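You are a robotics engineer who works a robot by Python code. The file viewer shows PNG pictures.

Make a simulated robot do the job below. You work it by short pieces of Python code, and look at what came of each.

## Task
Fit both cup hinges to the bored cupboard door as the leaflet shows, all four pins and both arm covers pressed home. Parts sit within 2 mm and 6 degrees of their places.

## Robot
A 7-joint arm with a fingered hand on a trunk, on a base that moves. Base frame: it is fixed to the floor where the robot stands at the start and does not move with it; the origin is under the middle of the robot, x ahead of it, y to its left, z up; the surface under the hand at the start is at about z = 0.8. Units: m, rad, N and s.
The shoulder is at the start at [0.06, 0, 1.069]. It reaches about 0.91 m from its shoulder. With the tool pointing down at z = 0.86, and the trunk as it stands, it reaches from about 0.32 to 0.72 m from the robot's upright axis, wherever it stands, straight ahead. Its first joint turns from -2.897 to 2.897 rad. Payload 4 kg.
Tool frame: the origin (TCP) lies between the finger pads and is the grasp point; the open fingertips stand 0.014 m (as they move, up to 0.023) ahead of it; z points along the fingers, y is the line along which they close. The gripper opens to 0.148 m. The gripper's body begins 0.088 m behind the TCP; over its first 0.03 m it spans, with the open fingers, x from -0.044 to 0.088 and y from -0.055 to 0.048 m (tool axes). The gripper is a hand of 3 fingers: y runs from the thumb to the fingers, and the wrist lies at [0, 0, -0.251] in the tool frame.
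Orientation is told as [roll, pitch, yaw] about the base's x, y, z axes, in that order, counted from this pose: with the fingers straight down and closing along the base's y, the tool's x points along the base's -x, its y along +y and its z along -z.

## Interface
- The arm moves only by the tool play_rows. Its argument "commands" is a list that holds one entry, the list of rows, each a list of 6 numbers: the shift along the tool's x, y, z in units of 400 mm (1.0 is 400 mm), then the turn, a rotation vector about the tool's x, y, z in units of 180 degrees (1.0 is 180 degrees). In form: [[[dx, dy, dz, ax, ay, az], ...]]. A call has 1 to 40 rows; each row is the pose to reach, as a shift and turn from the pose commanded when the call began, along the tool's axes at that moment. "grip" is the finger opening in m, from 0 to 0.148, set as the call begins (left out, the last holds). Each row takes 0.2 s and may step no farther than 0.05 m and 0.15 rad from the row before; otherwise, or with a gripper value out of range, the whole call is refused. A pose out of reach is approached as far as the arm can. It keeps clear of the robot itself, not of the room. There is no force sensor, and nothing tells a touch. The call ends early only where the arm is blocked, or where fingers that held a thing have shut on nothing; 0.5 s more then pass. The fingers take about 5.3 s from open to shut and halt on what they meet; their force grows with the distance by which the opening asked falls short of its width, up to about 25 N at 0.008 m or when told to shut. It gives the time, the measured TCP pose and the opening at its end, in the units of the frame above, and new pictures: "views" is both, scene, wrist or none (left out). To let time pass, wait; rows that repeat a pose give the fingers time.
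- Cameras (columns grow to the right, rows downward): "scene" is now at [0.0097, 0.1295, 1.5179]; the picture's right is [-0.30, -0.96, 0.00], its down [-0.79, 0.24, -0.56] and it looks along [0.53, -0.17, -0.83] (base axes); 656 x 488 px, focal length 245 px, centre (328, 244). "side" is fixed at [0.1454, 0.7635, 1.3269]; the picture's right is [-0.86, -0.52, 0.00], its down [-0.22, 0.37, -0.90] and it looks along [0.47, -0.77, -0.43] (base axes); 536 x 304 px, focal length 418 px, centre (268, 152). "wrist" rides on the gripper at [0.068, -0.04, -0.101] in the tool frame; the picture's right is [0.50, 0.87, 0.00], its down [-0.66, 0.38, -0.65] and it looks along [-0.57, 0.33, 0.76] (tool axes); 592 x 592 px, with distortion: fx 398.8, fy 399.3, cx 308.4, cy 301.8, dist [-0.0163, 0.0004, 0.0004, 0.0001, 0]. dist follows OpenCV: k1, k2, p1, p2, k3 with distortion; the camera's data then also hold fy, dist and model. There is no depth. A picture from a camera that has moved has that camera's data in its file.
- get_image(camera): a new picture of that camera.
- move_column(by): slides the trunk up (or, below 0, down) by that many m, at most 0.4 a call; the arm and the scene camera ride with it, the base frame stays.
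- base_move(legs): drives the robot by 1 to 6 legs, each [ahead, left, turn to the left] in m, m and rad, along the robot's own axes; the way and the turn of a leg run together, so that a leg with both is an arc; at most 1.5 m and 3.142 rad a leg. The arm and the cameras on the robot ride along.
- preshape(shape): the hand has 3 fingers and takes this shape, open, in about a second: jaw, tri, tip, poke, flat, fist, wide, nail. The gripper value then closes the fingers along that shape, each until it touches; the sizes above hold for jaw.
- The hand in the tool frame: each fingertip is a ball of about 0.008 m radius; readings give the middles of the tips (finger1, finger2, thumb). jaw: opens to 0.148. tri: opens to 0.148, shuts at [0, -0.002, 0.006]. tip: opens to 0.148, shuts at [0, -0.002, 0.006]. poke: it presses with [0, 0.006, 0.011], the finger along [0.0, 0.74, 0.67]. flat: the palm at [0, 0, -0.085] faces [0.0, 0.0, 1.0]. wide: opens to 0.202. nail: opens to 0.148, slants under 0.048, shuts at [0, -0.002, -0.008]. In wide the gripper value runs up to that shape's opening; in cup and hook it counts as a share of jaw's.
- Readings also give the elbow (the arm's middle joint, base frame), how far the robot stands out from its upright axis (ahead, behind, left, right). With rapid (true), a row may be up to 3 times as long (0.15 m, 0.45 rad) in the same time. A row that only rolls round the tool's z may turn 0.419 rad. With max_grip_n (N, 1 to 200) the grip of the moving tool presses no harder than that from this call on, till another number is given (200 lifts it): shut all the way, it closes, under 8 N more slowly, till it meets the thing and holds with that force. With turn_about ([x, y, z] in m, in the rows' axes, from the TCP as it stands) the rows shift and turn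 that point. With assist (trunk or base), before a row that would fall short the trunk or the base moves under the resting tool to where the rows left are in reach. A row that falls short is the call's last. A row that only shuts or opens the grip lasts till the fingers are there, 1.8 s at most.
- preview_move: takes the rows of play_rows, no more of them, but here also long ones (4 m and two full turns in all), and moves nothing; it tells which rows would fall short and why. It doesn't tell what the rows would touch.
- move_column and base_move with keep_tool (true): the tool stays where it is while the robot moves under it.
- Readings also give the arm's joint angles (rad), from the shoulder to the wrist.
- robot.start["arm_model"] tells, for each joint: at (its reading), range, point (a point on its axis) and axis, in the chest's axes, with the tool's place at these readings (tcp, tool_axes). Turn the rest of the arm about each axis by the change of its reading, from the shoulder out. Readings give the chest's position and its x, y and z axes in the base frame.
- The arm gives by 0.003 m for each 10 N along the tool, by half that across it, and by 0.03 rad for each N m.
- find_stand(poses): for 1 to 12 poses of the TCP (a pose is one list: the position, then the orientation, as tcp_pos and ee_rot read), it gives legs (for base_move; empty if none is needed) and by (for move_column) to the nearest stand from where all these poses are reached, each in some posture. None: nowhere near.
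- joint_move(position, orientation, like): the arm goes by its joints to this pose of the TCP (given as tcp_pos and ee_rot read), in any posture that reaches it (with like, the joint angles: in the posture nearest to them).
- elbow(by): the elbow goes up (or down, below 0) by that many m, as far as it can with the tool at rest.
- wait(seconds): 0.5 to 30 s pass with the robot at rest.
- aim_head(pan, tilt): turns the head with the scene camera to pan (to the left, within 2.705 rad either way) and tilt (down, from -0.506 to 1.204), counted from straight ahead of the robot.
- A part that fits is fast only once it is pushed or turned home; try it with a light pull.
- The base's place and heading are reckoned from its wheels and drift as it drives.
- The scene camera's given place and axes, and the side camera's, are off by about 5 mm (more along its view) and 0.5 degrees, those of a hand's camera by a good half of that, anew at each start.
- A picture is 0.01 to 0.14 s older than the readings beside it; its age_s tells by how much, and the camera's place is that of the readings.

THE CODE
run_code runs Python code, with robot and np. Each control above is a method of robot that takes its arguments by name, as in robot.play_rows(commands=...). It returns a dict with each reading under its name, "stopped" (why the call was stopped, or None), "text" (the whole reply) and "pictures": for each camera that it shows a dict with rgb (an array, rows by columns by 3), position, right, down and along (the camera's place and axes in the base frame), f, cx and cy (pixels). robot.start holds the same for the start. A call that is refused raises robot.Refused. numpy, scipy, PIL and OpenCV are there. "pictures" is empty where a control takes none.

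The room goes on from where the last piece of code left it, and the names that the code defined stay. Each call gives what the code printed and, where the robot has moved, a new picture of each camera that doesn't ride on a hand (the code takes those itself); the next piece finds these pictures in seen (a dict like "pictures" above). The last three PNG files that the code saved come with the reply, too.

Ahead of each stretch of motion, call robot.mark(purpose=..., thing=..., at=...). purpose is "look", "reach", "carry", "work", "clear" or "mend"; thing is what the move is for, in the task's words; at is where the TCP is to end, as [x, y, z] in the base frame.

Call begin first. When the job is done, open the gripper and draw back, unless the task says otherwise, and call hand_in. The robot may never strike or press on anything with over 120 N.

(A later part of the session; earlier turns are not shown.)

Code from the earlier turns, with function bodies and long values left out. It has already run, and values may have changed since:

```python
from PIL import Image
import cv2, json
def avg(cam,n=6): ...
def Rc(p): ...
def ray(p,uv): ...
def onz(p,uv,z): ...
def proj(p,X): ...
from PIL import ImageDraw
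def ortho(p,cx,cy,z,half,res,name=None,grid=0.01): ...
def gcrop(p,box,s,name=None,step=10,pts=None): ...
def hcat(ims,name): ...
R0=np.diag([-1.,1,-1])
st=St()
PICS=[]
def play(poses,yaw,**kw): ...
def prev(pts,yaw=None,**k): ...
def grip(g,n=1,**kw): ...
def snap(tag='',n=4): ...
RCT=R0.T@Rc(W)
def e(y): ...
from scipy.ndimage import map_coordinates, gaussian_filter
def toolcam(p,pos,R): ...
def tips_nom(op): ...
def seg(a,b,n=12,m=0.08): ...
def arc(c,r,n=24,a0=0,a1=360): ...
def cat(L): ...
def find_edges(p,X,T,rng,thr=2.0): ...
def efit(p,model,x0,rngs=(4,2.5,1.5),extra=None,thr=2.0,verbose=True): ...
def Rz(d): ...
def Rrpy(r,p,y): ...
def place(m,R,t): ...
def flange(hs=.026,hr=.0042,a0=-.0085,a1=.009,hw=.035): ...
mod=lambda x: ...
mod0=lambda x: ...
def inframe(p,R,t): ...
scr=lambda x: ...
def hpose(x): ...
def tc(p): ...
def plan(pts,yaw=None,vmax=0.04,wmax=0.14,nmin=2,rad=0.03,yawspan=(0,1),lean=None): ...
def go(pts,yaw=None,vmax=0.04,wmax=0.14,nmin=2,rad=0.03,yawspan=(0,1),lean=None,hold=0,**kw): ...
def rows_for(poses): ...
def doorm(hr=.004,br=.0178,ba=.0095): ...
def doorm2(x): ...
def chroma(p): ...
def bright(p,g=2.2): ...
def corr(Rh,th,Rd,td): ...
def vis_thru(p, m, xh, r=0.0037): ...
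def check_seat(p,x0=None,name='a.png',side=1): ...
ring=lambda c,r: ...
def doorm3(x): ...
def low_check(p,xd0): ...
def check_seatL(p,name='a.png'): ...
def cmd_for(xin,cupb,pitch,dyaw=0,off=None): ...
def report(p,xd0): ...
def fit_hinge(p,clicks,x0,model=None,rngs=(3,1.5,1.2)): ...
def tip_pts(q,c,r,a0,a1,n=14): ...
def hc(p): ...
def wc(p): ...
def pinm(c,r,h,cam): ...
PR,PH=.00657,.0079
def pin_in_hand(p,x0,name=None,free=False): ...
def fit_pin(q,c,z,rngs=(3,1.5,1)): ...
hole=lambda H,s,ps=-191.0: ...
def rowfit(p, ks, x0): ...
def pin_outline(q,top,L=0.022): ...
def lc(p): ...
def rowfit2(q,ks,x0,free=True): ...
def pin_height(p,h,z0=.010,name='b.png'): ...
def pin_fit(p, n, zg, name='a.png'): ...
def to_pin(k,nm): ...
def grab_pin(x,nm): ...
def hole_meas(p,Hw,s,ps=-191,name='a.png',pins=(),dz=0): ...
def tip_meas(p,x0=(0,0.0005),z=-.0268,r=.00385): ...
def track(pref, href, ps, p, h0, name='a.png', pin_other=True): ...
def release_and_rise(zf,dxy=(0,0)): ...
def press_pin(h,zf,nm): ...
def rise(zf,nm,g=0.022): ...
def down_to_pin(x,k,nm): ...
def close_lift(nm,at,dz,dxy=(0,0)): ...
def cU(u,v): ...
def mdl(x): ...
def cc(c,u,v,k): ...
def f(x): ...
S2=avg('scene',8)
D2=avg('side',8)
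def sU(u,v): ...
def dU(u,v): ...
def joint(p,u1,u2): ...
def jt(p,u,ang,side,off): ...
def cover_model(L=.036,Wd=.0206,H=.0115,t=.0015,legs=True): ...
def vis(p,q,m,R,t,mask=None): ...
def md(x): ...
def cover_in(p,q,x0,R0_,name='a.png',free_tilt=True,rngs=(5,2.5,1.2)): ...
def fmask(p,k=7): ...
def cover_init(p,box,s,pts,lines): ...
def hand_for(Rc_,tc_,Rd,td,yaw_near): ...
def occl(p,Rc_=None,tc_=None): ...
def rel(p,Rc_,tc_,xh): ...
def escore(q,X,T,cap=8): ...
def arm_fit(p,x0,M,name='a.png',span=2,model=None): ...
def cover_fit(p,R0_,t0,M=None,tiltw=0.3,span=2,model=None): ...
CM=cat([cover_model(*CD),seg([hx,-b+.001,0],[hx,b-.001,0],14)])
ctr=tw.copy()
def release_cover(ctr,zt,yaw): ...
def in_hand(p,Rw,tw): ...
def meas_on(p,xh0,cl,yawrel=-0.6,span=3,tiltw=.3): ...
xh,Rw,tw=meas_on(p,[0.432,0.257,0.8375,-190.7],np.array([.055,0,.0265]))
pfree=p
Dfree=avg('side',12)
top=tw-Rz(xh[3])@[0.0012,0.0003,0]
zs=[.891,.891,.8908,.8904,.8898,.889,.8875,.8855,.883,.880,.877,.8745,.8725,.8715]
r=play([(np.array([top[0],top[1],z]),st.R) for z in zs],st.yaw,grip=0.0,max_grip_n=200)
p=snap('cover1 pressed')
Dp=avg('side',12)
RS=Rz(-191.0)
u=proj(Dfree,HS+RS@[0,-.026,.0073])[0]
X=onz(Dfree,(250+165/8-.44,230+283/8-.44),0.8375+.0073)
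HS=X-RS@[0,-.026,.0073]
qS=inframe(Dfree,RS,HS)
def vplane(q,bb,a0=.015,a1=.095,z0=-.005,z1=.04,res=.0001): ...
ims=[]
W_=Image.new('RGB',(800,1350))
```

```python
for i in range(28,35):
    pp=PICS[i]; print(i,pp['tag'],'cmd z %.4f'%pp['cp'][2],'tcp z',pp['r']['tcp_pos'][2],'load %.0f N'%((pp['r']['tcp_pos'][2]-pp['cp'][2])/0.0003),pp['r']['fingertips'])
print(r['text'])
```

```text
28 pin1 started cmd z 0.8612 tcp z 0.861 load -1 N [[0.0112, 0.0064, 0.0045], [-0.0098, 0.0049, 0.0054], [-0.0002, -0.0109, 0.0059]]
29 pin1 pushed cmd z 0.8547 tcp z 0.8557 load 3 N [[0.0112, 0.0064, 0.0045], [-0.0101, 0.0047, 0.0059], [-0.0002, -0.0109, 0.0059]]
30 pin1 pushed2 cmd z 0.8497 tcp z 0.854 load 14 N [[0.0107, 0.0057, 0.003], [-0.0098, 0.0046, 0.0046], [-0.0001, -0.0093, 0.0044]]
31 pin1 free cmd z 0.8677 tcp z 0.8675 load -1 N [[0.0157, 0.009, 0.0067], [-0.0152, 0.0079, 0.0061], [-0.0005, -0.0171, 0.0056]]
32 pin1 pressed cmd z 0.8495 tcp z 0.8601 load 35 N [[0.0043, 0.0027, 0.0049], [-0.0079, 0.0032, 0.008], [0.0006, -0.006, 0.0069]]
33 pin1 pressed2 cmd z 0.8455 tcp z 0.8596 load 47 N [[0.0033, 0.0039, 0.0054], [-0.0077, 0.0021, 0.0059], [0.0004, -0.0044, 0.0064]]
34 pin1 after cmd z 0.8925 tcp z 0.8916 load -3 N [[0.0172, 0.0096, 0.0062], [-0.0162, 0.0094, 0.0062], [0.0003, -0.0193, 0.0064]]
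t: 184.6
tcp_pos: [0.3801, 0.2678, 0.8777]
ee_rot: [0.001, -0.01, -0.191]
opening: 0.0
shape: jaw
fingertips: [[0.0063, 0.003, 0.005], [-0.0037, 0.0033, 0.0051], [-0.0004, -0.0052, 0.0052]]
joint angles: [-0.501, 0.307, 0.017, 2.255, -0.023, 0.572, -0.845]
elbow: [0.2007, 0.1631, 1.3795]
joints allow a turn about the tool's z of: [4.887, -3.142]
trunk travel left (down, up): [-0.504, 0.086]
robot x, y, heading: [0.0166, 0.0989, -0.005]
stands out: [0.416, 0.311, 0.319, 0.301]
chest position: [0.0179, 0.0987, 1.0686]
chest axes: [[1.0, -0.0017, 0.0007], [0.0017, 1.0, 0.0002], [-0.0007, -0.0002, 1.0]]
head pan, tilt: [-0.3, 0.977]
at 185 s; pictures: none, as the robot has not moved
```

```python
go([st.p+[0,0,-0.0055]],vmax=0.002)
p=snap('cover1 pressed2'); Dp2=avg('side',12)
def side_view(Ds,RS,HS,name='a.png',bands=((.05,.069),(.026,.033))):
    ims=[]
    for Dx in Ds:
        q=inframe(Dx,RS,HS); I,A,Z=vplane(q,-.0107); out=[]
        for lo,hi in bands:
            pr=I[:,(A>lo)&(A<hi)].astype(float).mean((1,2)); g=abs(np.gradient(gaussian_filter(pr,5))); kk=np.arange(200,310); out.append(round(Z[kk[g[kk].argmax()]]*1000,2))
        pr=I[(Z>.017)&(Z<.022)].astype(float).mean((0,2)); g=np.gradient(gaussian_filter(pr,5))
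        print('lower edges (cover, arm)',out,'ends',A[190+g[190:270].argmin()]*1000,A[540+g[540:620].argmax()]*1000)
        im=Image.fromarray(np.clip(I*1.8,0,255).astype(np.uint8)); d=ImageDraw.Draw(im)
        for z in range(0,40,5): y=(40-z)*10; d.line([(0,y),(15,y)],fill='red'); d.text((17,y-4),str(z),fill='red')
        for a_ in range(20,95,5): x=(a_-15)*10; d.line([(x,0),(x,12)],fill='red'); d.text((x+2,12),str(a_),fill='red')
        ims.append(im)
    W_=Image.new('RGB',(800,450*len(ims))); [W_.paste(i,(0,450*k)) for k,i in enumerate(ims)]; W_.save(name)
side_view([Dfree,Dp,Dp2],RS,HS)
hcat([gcrop(bright(PICS[76],1.5),(295,143,375,223),9,None,10),gcrop(bright(p,1.5),(295,143,375,223),9,None,10)],'b.png')
```

```text
t 185.9 stopped None 
 cmd [0.3784 0.2683 0.866 ] -10.8 tcp [0.3796, 0.2681, 0.8777] d(mm) [ 1.2 -0.2 11.7] rot [  0.    -0.74 -11.  ] open 0.0 
 tips [[0.0063, 0.003, 0.005], [-0.0037, 0.0033, 0.0051], [-0.0004, -0.0052, 0.0052]] 
 q [-0.503, 0.309, 0.017, 2.257, -0.024, 0.567, -0.841] elbow [0.199, 0.1667, 1.3761] chest [0.0166, 0.0975, 1.0687]
pic 77 cam in cmd tool [ 0.0705 -0.04   -0.1111] rot [-0.0017 -0.0117  0.004 ]
lower edges (cover, arm) [np.float64(15.1), np.float64(13.0)] ends 36.899999999999864 73.49999999999964
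lower edges (cover, arm) [np.float64(14.8), np.float64(13.1)] ends 37.19999999999987 73.69999999999965
lower edges (cover, arm) [np.float64(14.4), np.float64(12.9)] ends 38.19999999999986 73.79999999999964
at 186 s; pictures: scene, side, a.png, b.png
```

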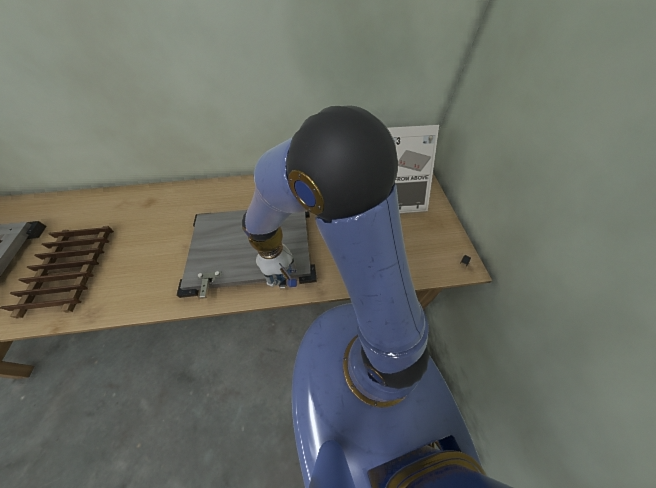

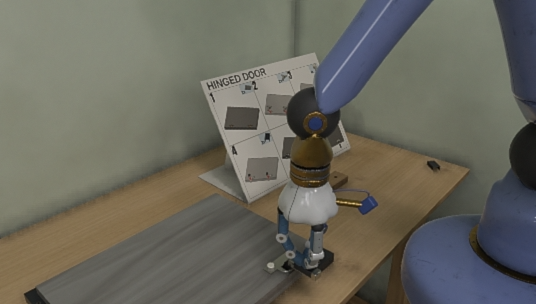

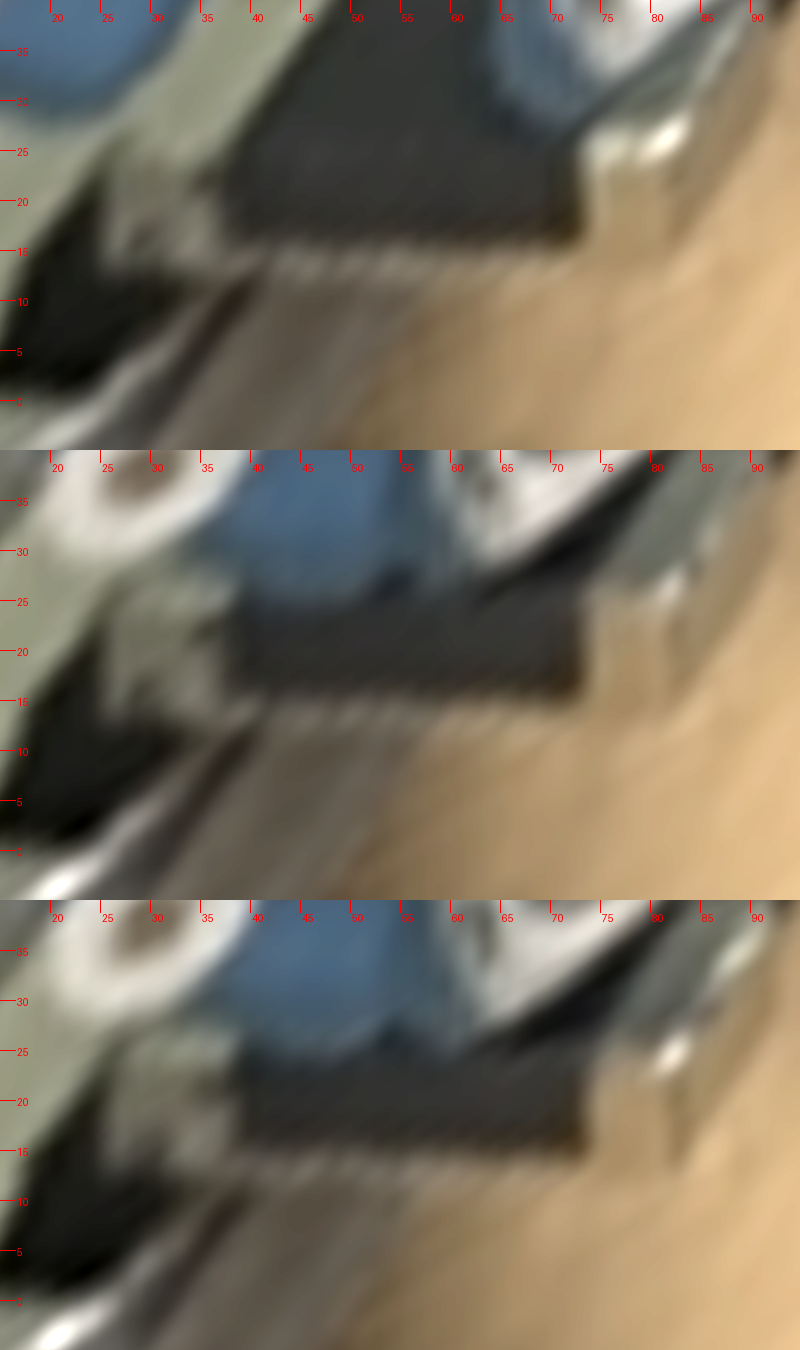

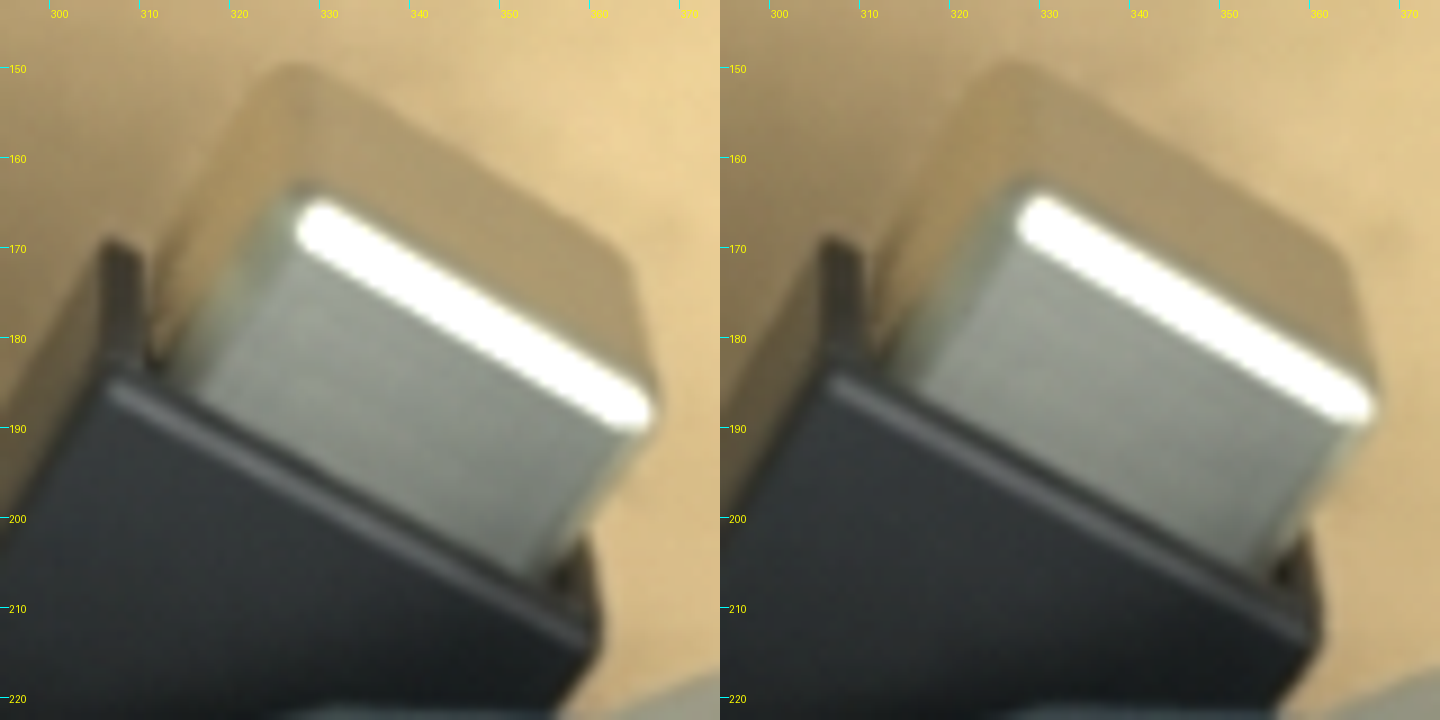

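```python
def pull_test(ctr,ztop,nm,zfree):
    g=np.array([ctr[0],ctr[1],ztop+0.003])+Rz(st.yaw)@[0,0.0064,0]
    robot.mark(purpose='work',thing=nm,at=g.tolist())
    s0=st.p.copy()
    go([[s0[0],s0[1],zfree]],vmax=0.009)
    s0=st.p.copy(); up=np.array([g[0],g[1],zfree+0.002])
    poses=[(s0+(up-s0)*s,st.R) for s in (.15,.35,.55,.75,.9,1)]+[(up+(g-up)*s,st.R) for s in (.03,.1,.3,.6,.87,1)]
    play(poses,st.yaw,grip=0.041,max_grip_n=8)
    grip(0.0,max_grip_n=8)
    return g
g=pull_test(tw,0.8630,'first arm cover',0.883)
pa=snap('cover1 regrip'); Da=avg('side',12)
go([st.p+[0,0,0.003]],vmax=0.0015)
pb=snap('cover1 pull'); Db=avg('side',12)
hcat([gcrop(bright(pa,1.4),(200,140,380,360),4.5,None,10),gcrop(bright(pb,1.4),(200,140,380,360),4.5,None,10)],'b.png')
```

```text
t 186.8 stopped None 
 cmd [0.3784 0.2683 0.883 ] -10.8 tcp [0.3771, 0.266, 0.8815] d(mm) [-1.3 -2.3 -1.5] rot [ -0.17  -0.06 -11.06] open 0.0 
 tips [[0.0063, 0.003, 0.005], [-0.0043, 0.004, 0.006], [-0.0004, -0.0052, 0.0052]] 
 q [-0.49, 0.293, 0.024, 2.255, -0.016, 0.593, -0.855] elbow [0.1951, 0.1616, 1.3824] chest [0.0182, 0.0995, 1.0691]
t 190.1 stopped None 
 cmd [0.3784 0.2745 0.866 ] -10.8 tcp [0.3787, 0.2729, 0.8661] d(mm) [ 0.3 -1.6  0.1] rot [ -0.23   0.06 -11.06] open 0.0406 
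 tips [[0.0248, 0.0155, 0.006], [-0.026, 0.0144, 0.0063], [0.0005, -0.0281, 0.0061]] 
 q [-0.503, 0.346, 0.028, 2.248, -0.021, 0.55, -0.833] elbow [0.2064, 0.1695, 1.3706] chest [0.0182, 0.0996, 1.0694]
t 191.5 stopped None 
 cmd [0.3784 0.2745 0.866 ] -10.8 tcp [0.3788, 0.2715, 0.8638] d(mm) [ 0.4 -3.  -2.2] rot [ -0.23  -0.06 -11.06] open 0.0281 
 tips [[0.0158, 0.0111, 0.0047], [-0.0157, 0.0109, 0.0038], [0.0001, -0.0223, 0.0056]] 
 q [-0.503, 0.347, 0.028, 2.248, -0.021, 0.55, -0.834] elbow [0.2064, 0.1695, 1.3706] chest [0.0181, 0.0995, 1.0694]
pic 78 cam in cmd tool [ 0.0693 -0.0396 -0.0998] rot [0.0016 0.0013 0.0042]
t 192.6 stopped None 
 cmd [0.3784 0.2745 0.869 ] -10.8 tcp [0.378, 0.2728, 0.8659] d(mm) [-0.4 -1.7 -3.1] rot [ -0.17  -0.06 -11.06] open 0.0285 
 tips [[0.0161, 0.0098, 0.0045], [-0.0165, 0.0105, 0.0045], [0.0006, -0.0241, 0.0064]] 
 q [-0.503, 0.34, 0.028, 2.248, -0.021, 0.555, -0.833] elbow [0.2058, 0.1715, 1.3732] chest [0.0184, 0.0995, 1.0694]
pic 79 cam in cmd tool [ 0.0681 -0.0394 -0.0991] rot [0.0035 0.0013 0.0011]
at 193 s; pictures: scene, side, b.png
```

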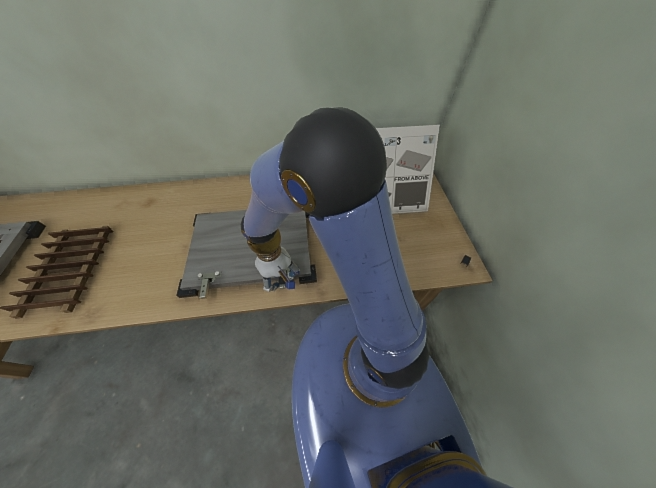

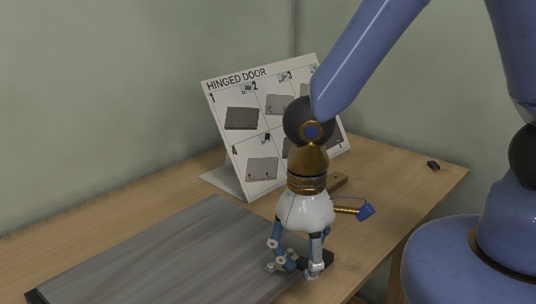

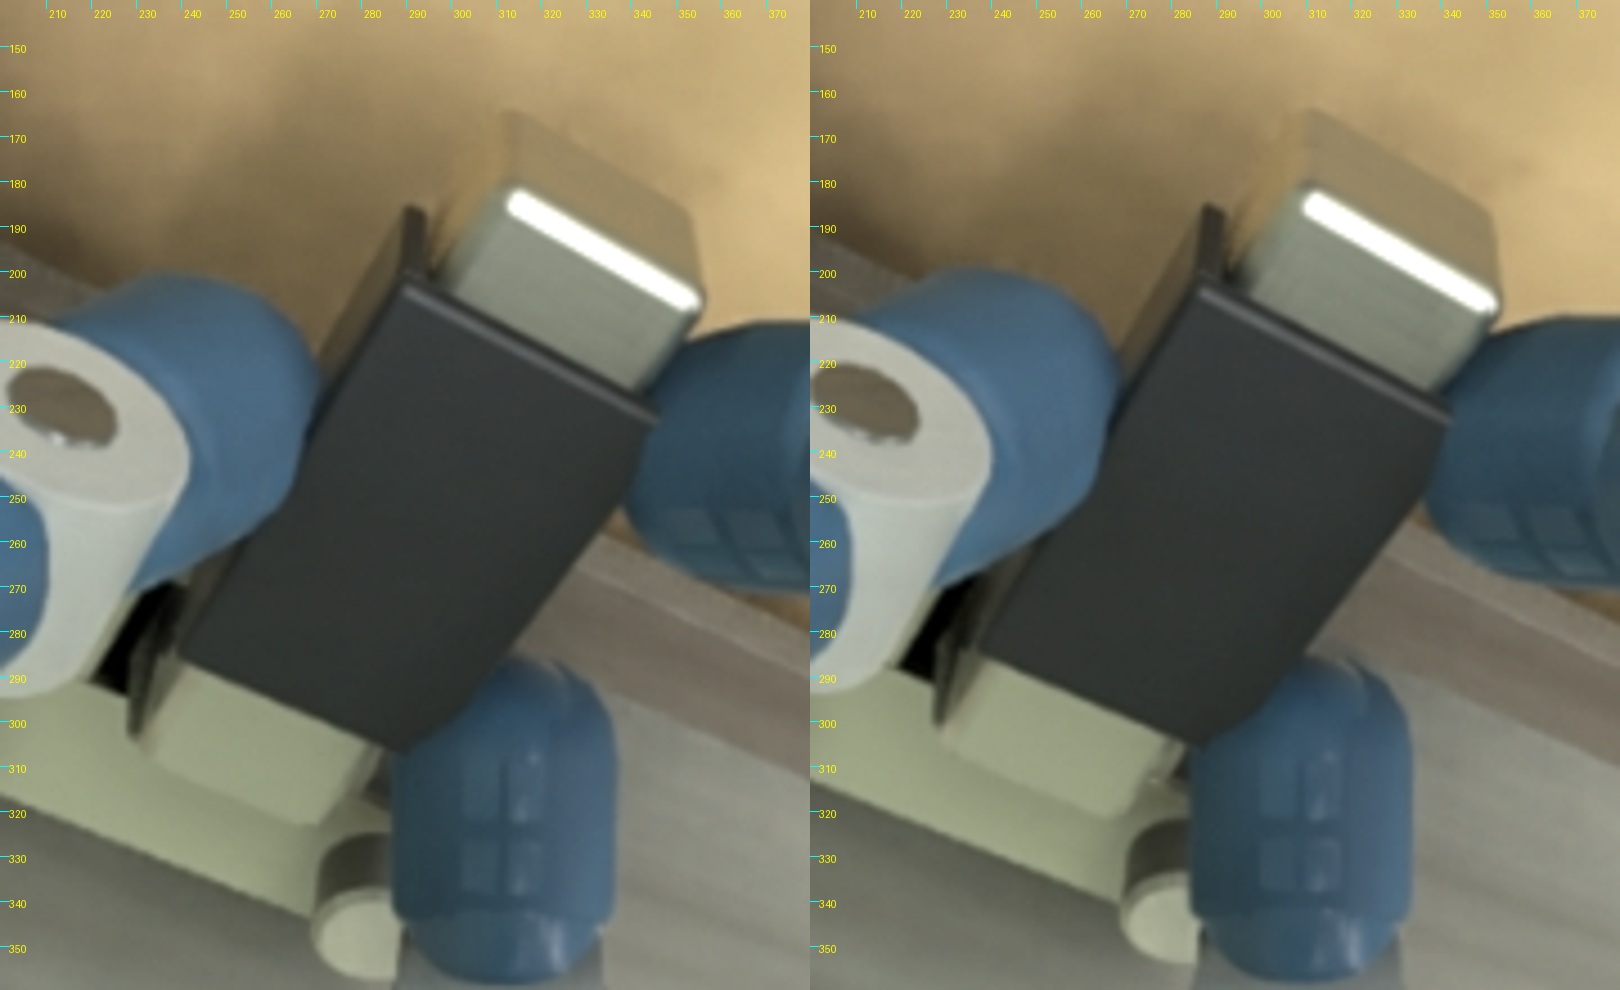

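```python
robot.mark(purpose='clear',thing='first arm cover',at=[st.p[0],st.p[1],0.90])
s0=st.p.copy()
play([(s0+[0,0,z],st.R) for z in (-.002,-.004,-.004,-.003,.002,.011,.021,.028,.031)],st.yaw,grip=0.042)
p=snap('cover1 after'); Dc=avg('side',12)
xh,Rw,tw=meas_on(p,[0.432,0.258,0.8375,-190.7],np.array([.055,0,.0265]))
side_view([Dfree,Da,Db,Dc],RS,HS,'c.png')
```

```text
t 194.7 stopped None 
 cmd [0.3784 0.2745 0.9   ] -10.8 tcp [0.3779, 0.2731, 0.8995] d(mm) [-0.5 -1.4 -0.5] rot [ -0.17  -0.06 -11.06] open 0.0415 
 tips [[0.0247, 0.0143, 0.0066], [-0.025, 0.0135, 0.0061], [-0.0003, -0.0286, 0.0062]] 
 q [-0.496, 0.258, 0.037, 2.229, -0.017, 0.654, -0.836] elbow [0.1818, 0.1585, 1.3841] chest [0.0181, 0.0995, 1.0694]
pic 80 cam in cmd tool [ 0.0706 -0.0421 -0.0993] rot [ 0.0019 -0.0014  0.0054]
  fit n 90 / 96 med|r| 0.104 extra [ 0.01  0.01 -0.  ]
hinge [   0.4316    0.2576    0.837  -190.784 ]
  fit n 88 / 106 med|r| 0.054 extra [ 0.02 -0.05]
cover in hand [ -0.1136  -6.1564 -36.555 ] rpy [ 0.1705 -0.094  -0.4028]
cover top centre in hinge frame (mm) [55.4962 -0.3607 26.5015] rpy [ 0.0604 -0.1764 -0.7267]
   lower mouth, end -1 [73.2094 -0.5974 15.0469]
   lower mouth, end 1 [37.7124 -0.1472 15.1562]
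lower edges (cover, arm) [np.float64(15.1), np.float64(13.0)] ends 36.899999999999864 73.49999999999964
lower edges (cover, arm) [np.float64(15.8), np.float64(17.2)] ends 41.89999999999984 72.89999999999965
lower edges (cover, arm) [np.float64(16.5), np.float64(9.1)] ends 41.89999999999984 72.49999999999964
lower edges (cover, arm) [np.float64(14.9), np.float64(12.7)] ends 37.499999999999865 73.69999999999965
at 195 s; pictures: scene, side, a.png, b.png, c.png
```

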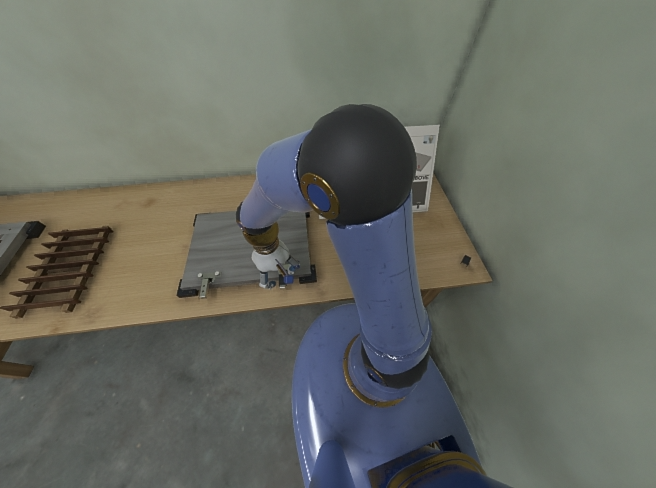

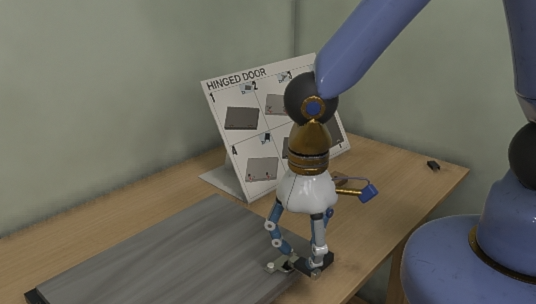

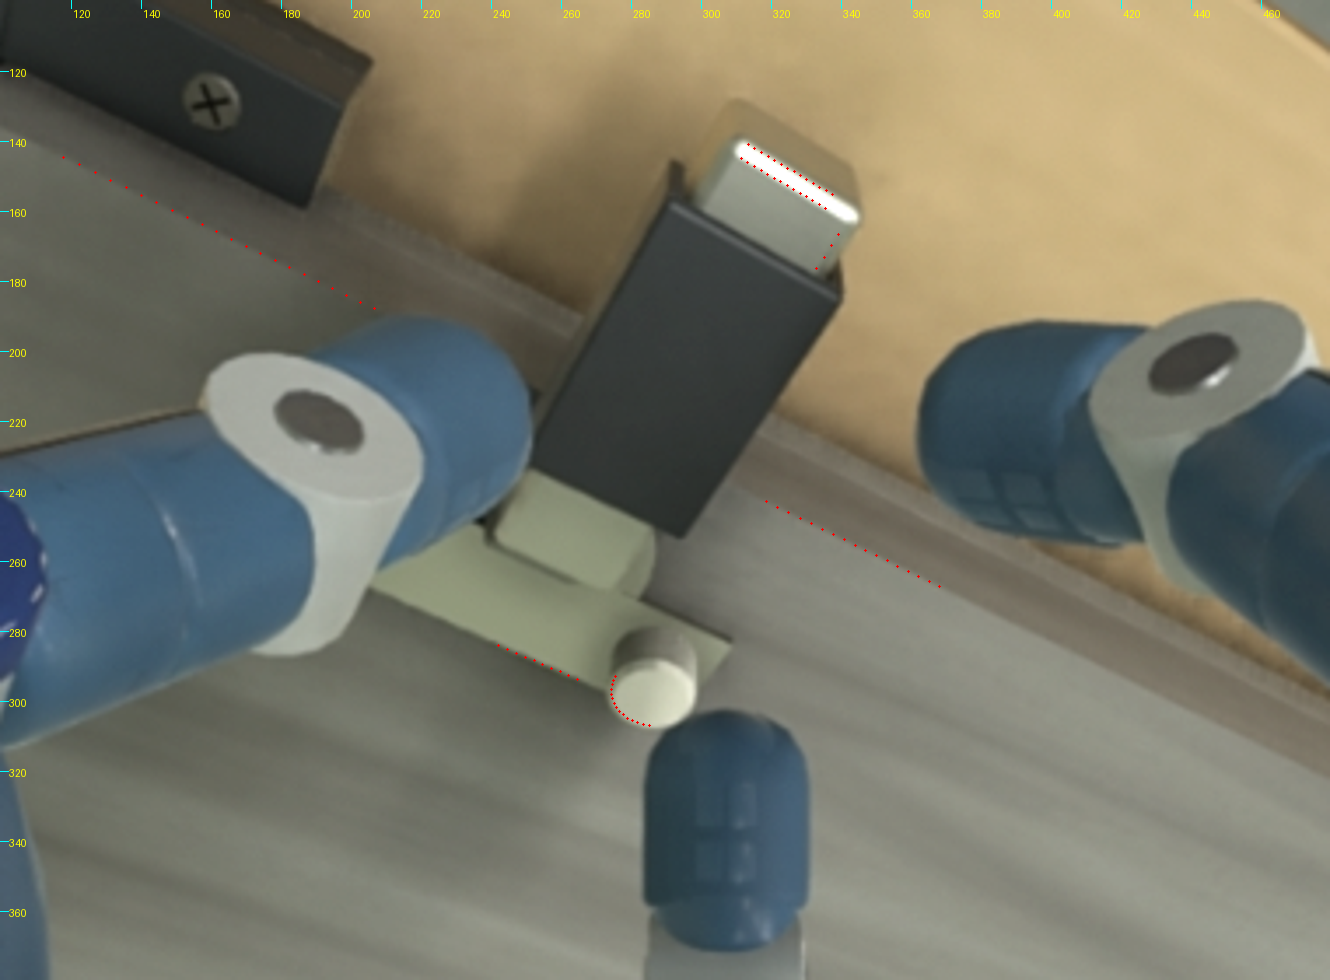

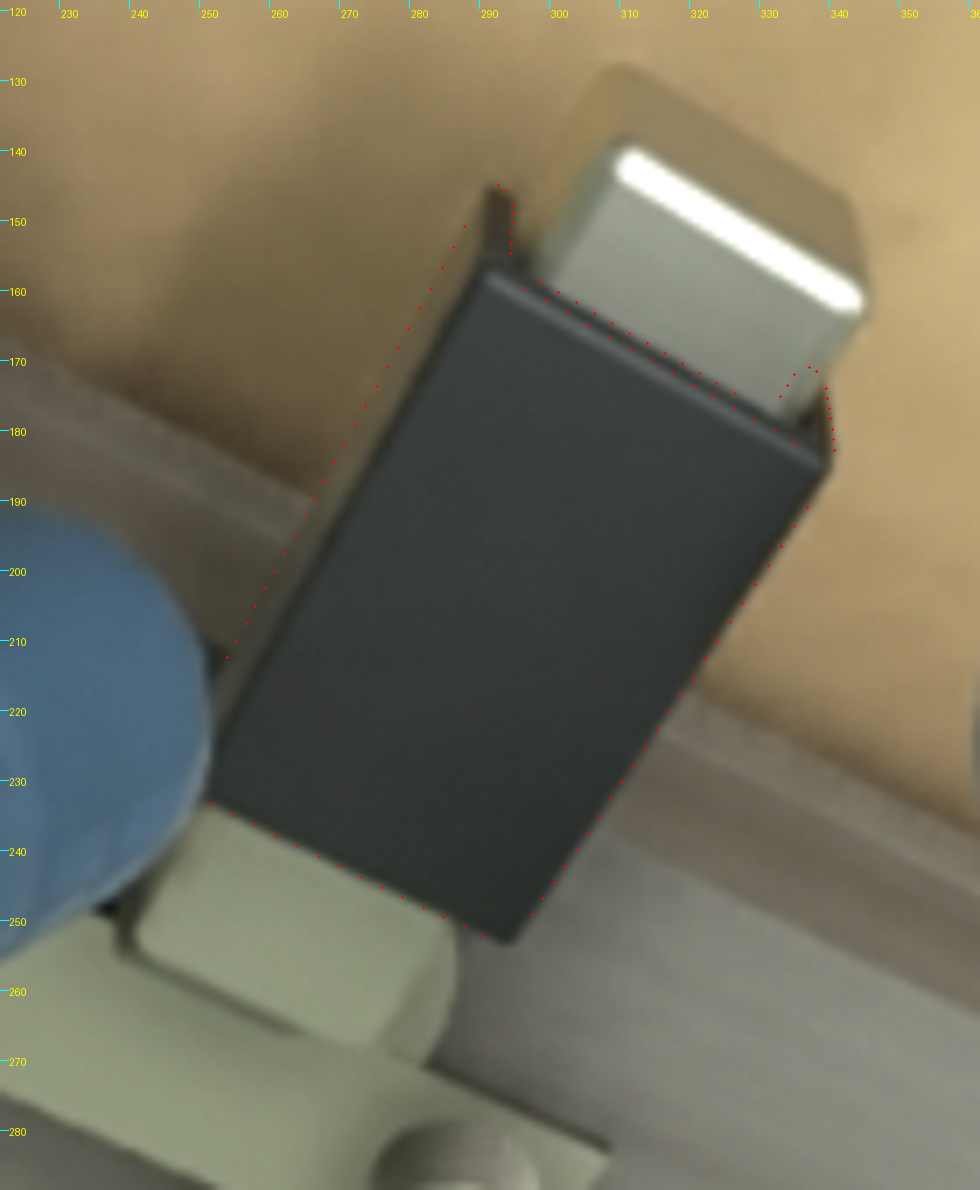

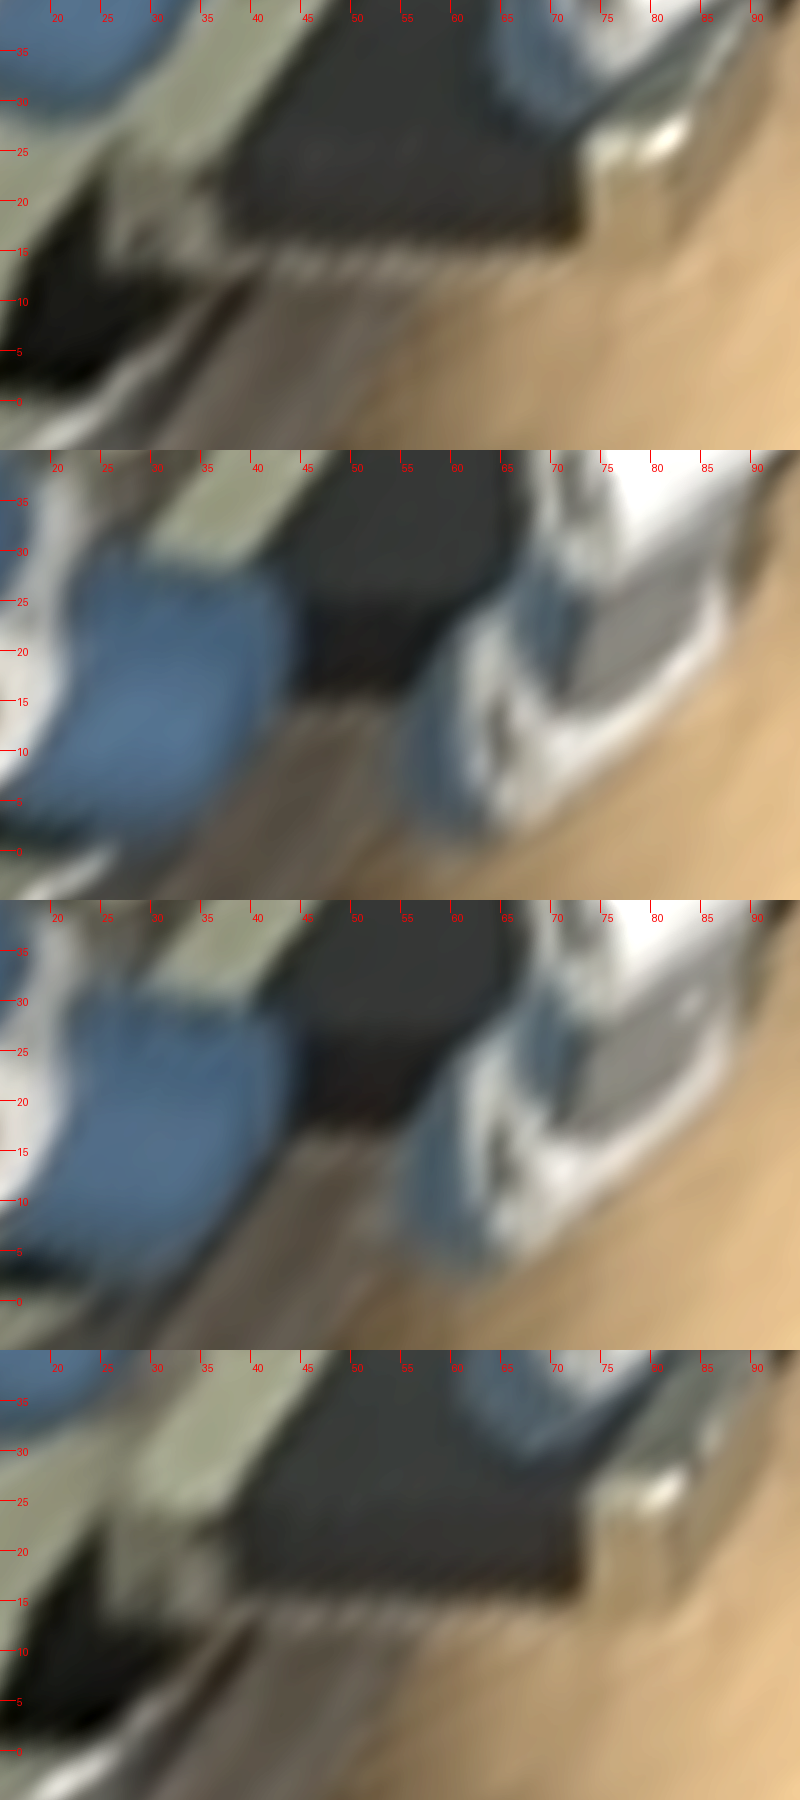

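```python
hcat([gcrop(bright(Dx,1.3),(255,240,305,285),8,None,10) for Dx in (D2,Da,Db,Dc)],'a.png')
def shift(A,B,box):
    g=lambda P:cv2.cvtColor(P['rgb'][box[1]:box[3],box[0]:box[2]],cv2.COLOR_RGB2GRAY).astype(np.float32)
    w=np.eye(2,3,dtype=np.float32); c,w=cv2.findTransformECC(g(A),g(B),w,cv2.MOTION_TRANSLATION,(3,100,1e-6),None,1); return w[:,2].round(2),round(c,3)
for nm,box in (('pin',(261,258,278,277)),('door front',(255,285,290,303)),('door far corner',(200,186,235,205)),('door left',(30,262,70,300))):
    print(nm,[shift(Dfree,Dx,box) for Dx in ((Dp2,Dc) if nm=='pin' else (Dp2,Da,Db,Dc))])
for nm,box in (('bracket',(110,110,200,170)),('door edge',(60,120,140,200)),('pin',(266,318,288,360)),('arm end',(296,170,350,215))):
    print(nm,shift(pa,pb,box))
S3=avg('scene',10)
I=S2['rgb'].astype(float).mean(2); I=np.clip((I-30)*2.2,0,255).astype(np.uint8)
pp=dict(S2); pp['rgb']=np.dstack([I]*3)
n_=e(-100.6); t_dir=e(-10.6); c2=np.array([0.2859,-0.3347,0])
print('table edge from cover2',[(onz(S2,u,0.8)-c2)@n_ for u in ((492.5,281),(470.5,241),(436,176))])
print('floor line',[(onz(S2,u,0.0)-c2)@n_ for u in ((416,319),(424,340),(430,352))])
pts=np.vstack([proj(S2,[c2+n_*d+t_dir*s for s in np.arange(-.6,.2,.02)]) for d in (0.06,0.10,0.14)])
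hcat([gcrop(pp,(380,280,500,488),5,None,10),gcrop(pp,(380,280,500,488),5,None,10,pts)],'b.png')
```

```text
pin [(array([0.07, 0.05], dtype=float32), 0.977), (array([0.13, 0.1 ], dtype=float32), 0.966)]
door front [(array([ 0.03, -0.05], dtype=float32), 0.996), (array([-0.83,  0.81], dtype=float32), 0.981), (array([-0.7,  0.7], dtype=float32), 0.983), (array([-0.62,  0.55], dtype=float32), 0.99)]
door far corner [(array([-0.  , -0.01], dtype=float32), 0.998), (array([-0.01,  0.  ], dtype=float32), 0.997), (array([-0.02, -0.  ], dtype=float32), 0.997), (array([-0.03, -0.  ], dtype=float32), 0.995)]
door left [(array([ 0.  , -0.01], dtype=float32), 1.0), (array([ 0.01, -0.01], dtype=float32), 1.0), (array([ 0., -0.], dtype=float32), 1.0), (array([ 0.  , -0.02], dtype=float32), 1.0)]
bracket (array([ 0.38, -2.29], dtype=float32), 0.977)
door edge (array([ 0.83, -2.64], dtype=float32), 0.998)
pin (array([-1.33, -2.98], dtype=float32), 0.928)
arm end (array([-3.15,  0.3 ], dtype=float32), 0.993)
table edge from cover2 [np.float64(0.05720039226006535), np.float64(0.05559492047513393), np.float64(0.05745424063771745)]
floor line [np.float64(0.08883293033979843), np.float64(0.09663838465086143), np.float64(0.10895759077771901)]
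at 195 s; pictures: a.png, b.png
```

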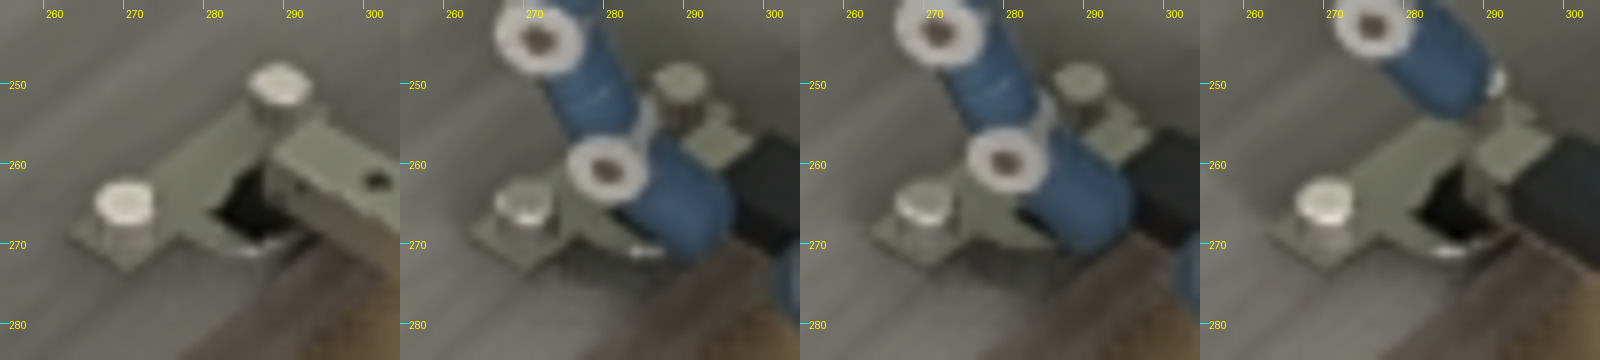

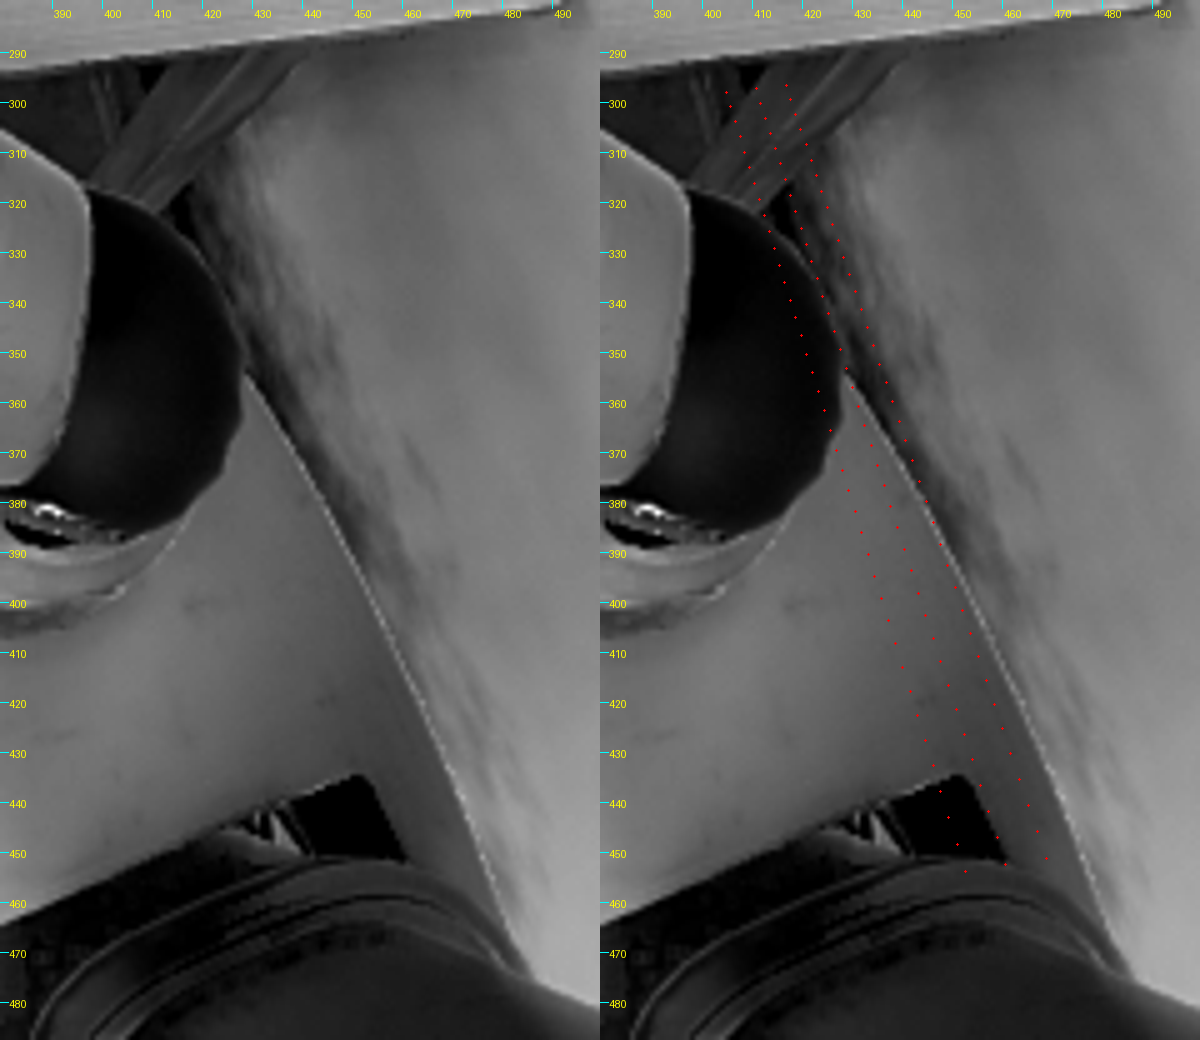

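```python
o1,v1=ray(S2,(466,58)); o2,v2=ray(D2,(296.5,4))
ts=np.linalg.solve(np.c_[v1[:2],-v2[:2]],(o2-o1)[:2]); Xc=o1+ts[0]*v1; print('room corner',Xc[:2],'wall from cover2',(Xc-c2)[:2]@n_[:2])
C2=np.array([0.290,-0.331,0.8114]); y2=-52.0
g2=C2+Rz(y2)@[0,0.0060,0]; g2[2]=0.816
pts=[[0.395,0.25,0.925],[0.43,-0.02,0.925],[g2[0]+0.004,g2[1]+0.009,0.90],[g2[0],g2[1],0.852]]
r=prev(pts,y2,rad=0.12,yawspan=(0.05,0.9))
if 'short' not in r['text'] and (Xc-c2)[:2]@n_[:2]>0.06:
    robot.mark(purpose='reach',thing='second arm cover',at=g2.tolist())
    go(pts,y2,rad=0.12,yawspan=(0.05,0.9))
    p=snap('cover2 above'); gcrop(bright(p,1.5),(0,0,592,592),2,'a.png',40)
    ortho(bright(wc(p),1.8),0.29,-0.33,0.8114,0.05,0.0001,'b.png')
```

```text
room corner [ 0.7867 -0.4697] wall from cover2 0.04057854156154296
20 every row is in reach
fingertips at the last pose, as now bent (base frame): [[0.289, -0.3, 0.847], [0.32, -0.34, 0.847], [0.271, -0.346, 0.847]]
at 195 s; pictures: scene, side
```

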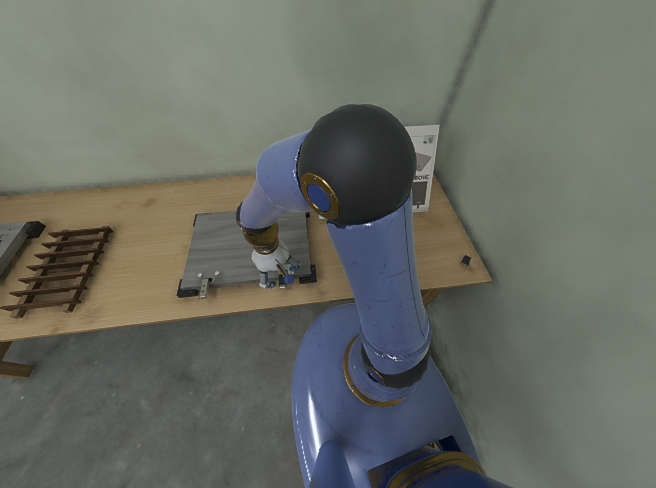

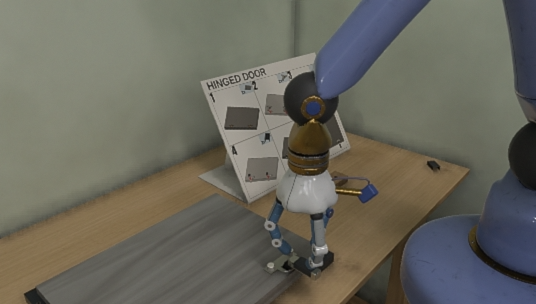

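```python
hv=g2-0.015*n_
pts=[[0.395,0.25,0.925],[0.43,-0.02,0.925],[hv[0]+0.008,hv[1]+0.02,0.905],[hv[0],hv[1],0.858]]
robot.mark(purpose='reach',thing='second arm cover',at=g2.tolist())
go(pts,y2,rad=0.12,yawspan=(0.05,0.9))
p=snap('cover2 above'); gcrop(bright(p,1.5),(0,0,592,592),2,'a.png',40)
ortho(bright(wc(p),1.8),0.29,-0.34,0.8114,0.07,0.00014,'b.png')
```

```text
t 199.0 stopped None 
 cmd [ 0.2975 -0.3126  0.858 ] -52.0 tcp [0.295, -0.313, 0.8574] d(mm) [-2.5 -0.4 -0.6] rot [  0.06   0.   -51.97] open 0.0415 
 tips [[0.0247, 0.0143, 0.0066], [-0.025, 0.0135, 0.0061], [-0.0003, -0.0286, 0.0062]] 
 q [0.759, 0.649, -0.429, 1.796, 0.37, 0.777, -2.044] elbow [0.2341, -0.0733, 1.3199] chest [0.0181, 0.0994, 1.0691]
pic 81 cam in cmd tool [ 0.0704 -0.044  -0.1011] rot [-0.0017  0.0004 -0.0019]
at 199 s; pictures: scene, side, a.png, b.png
```

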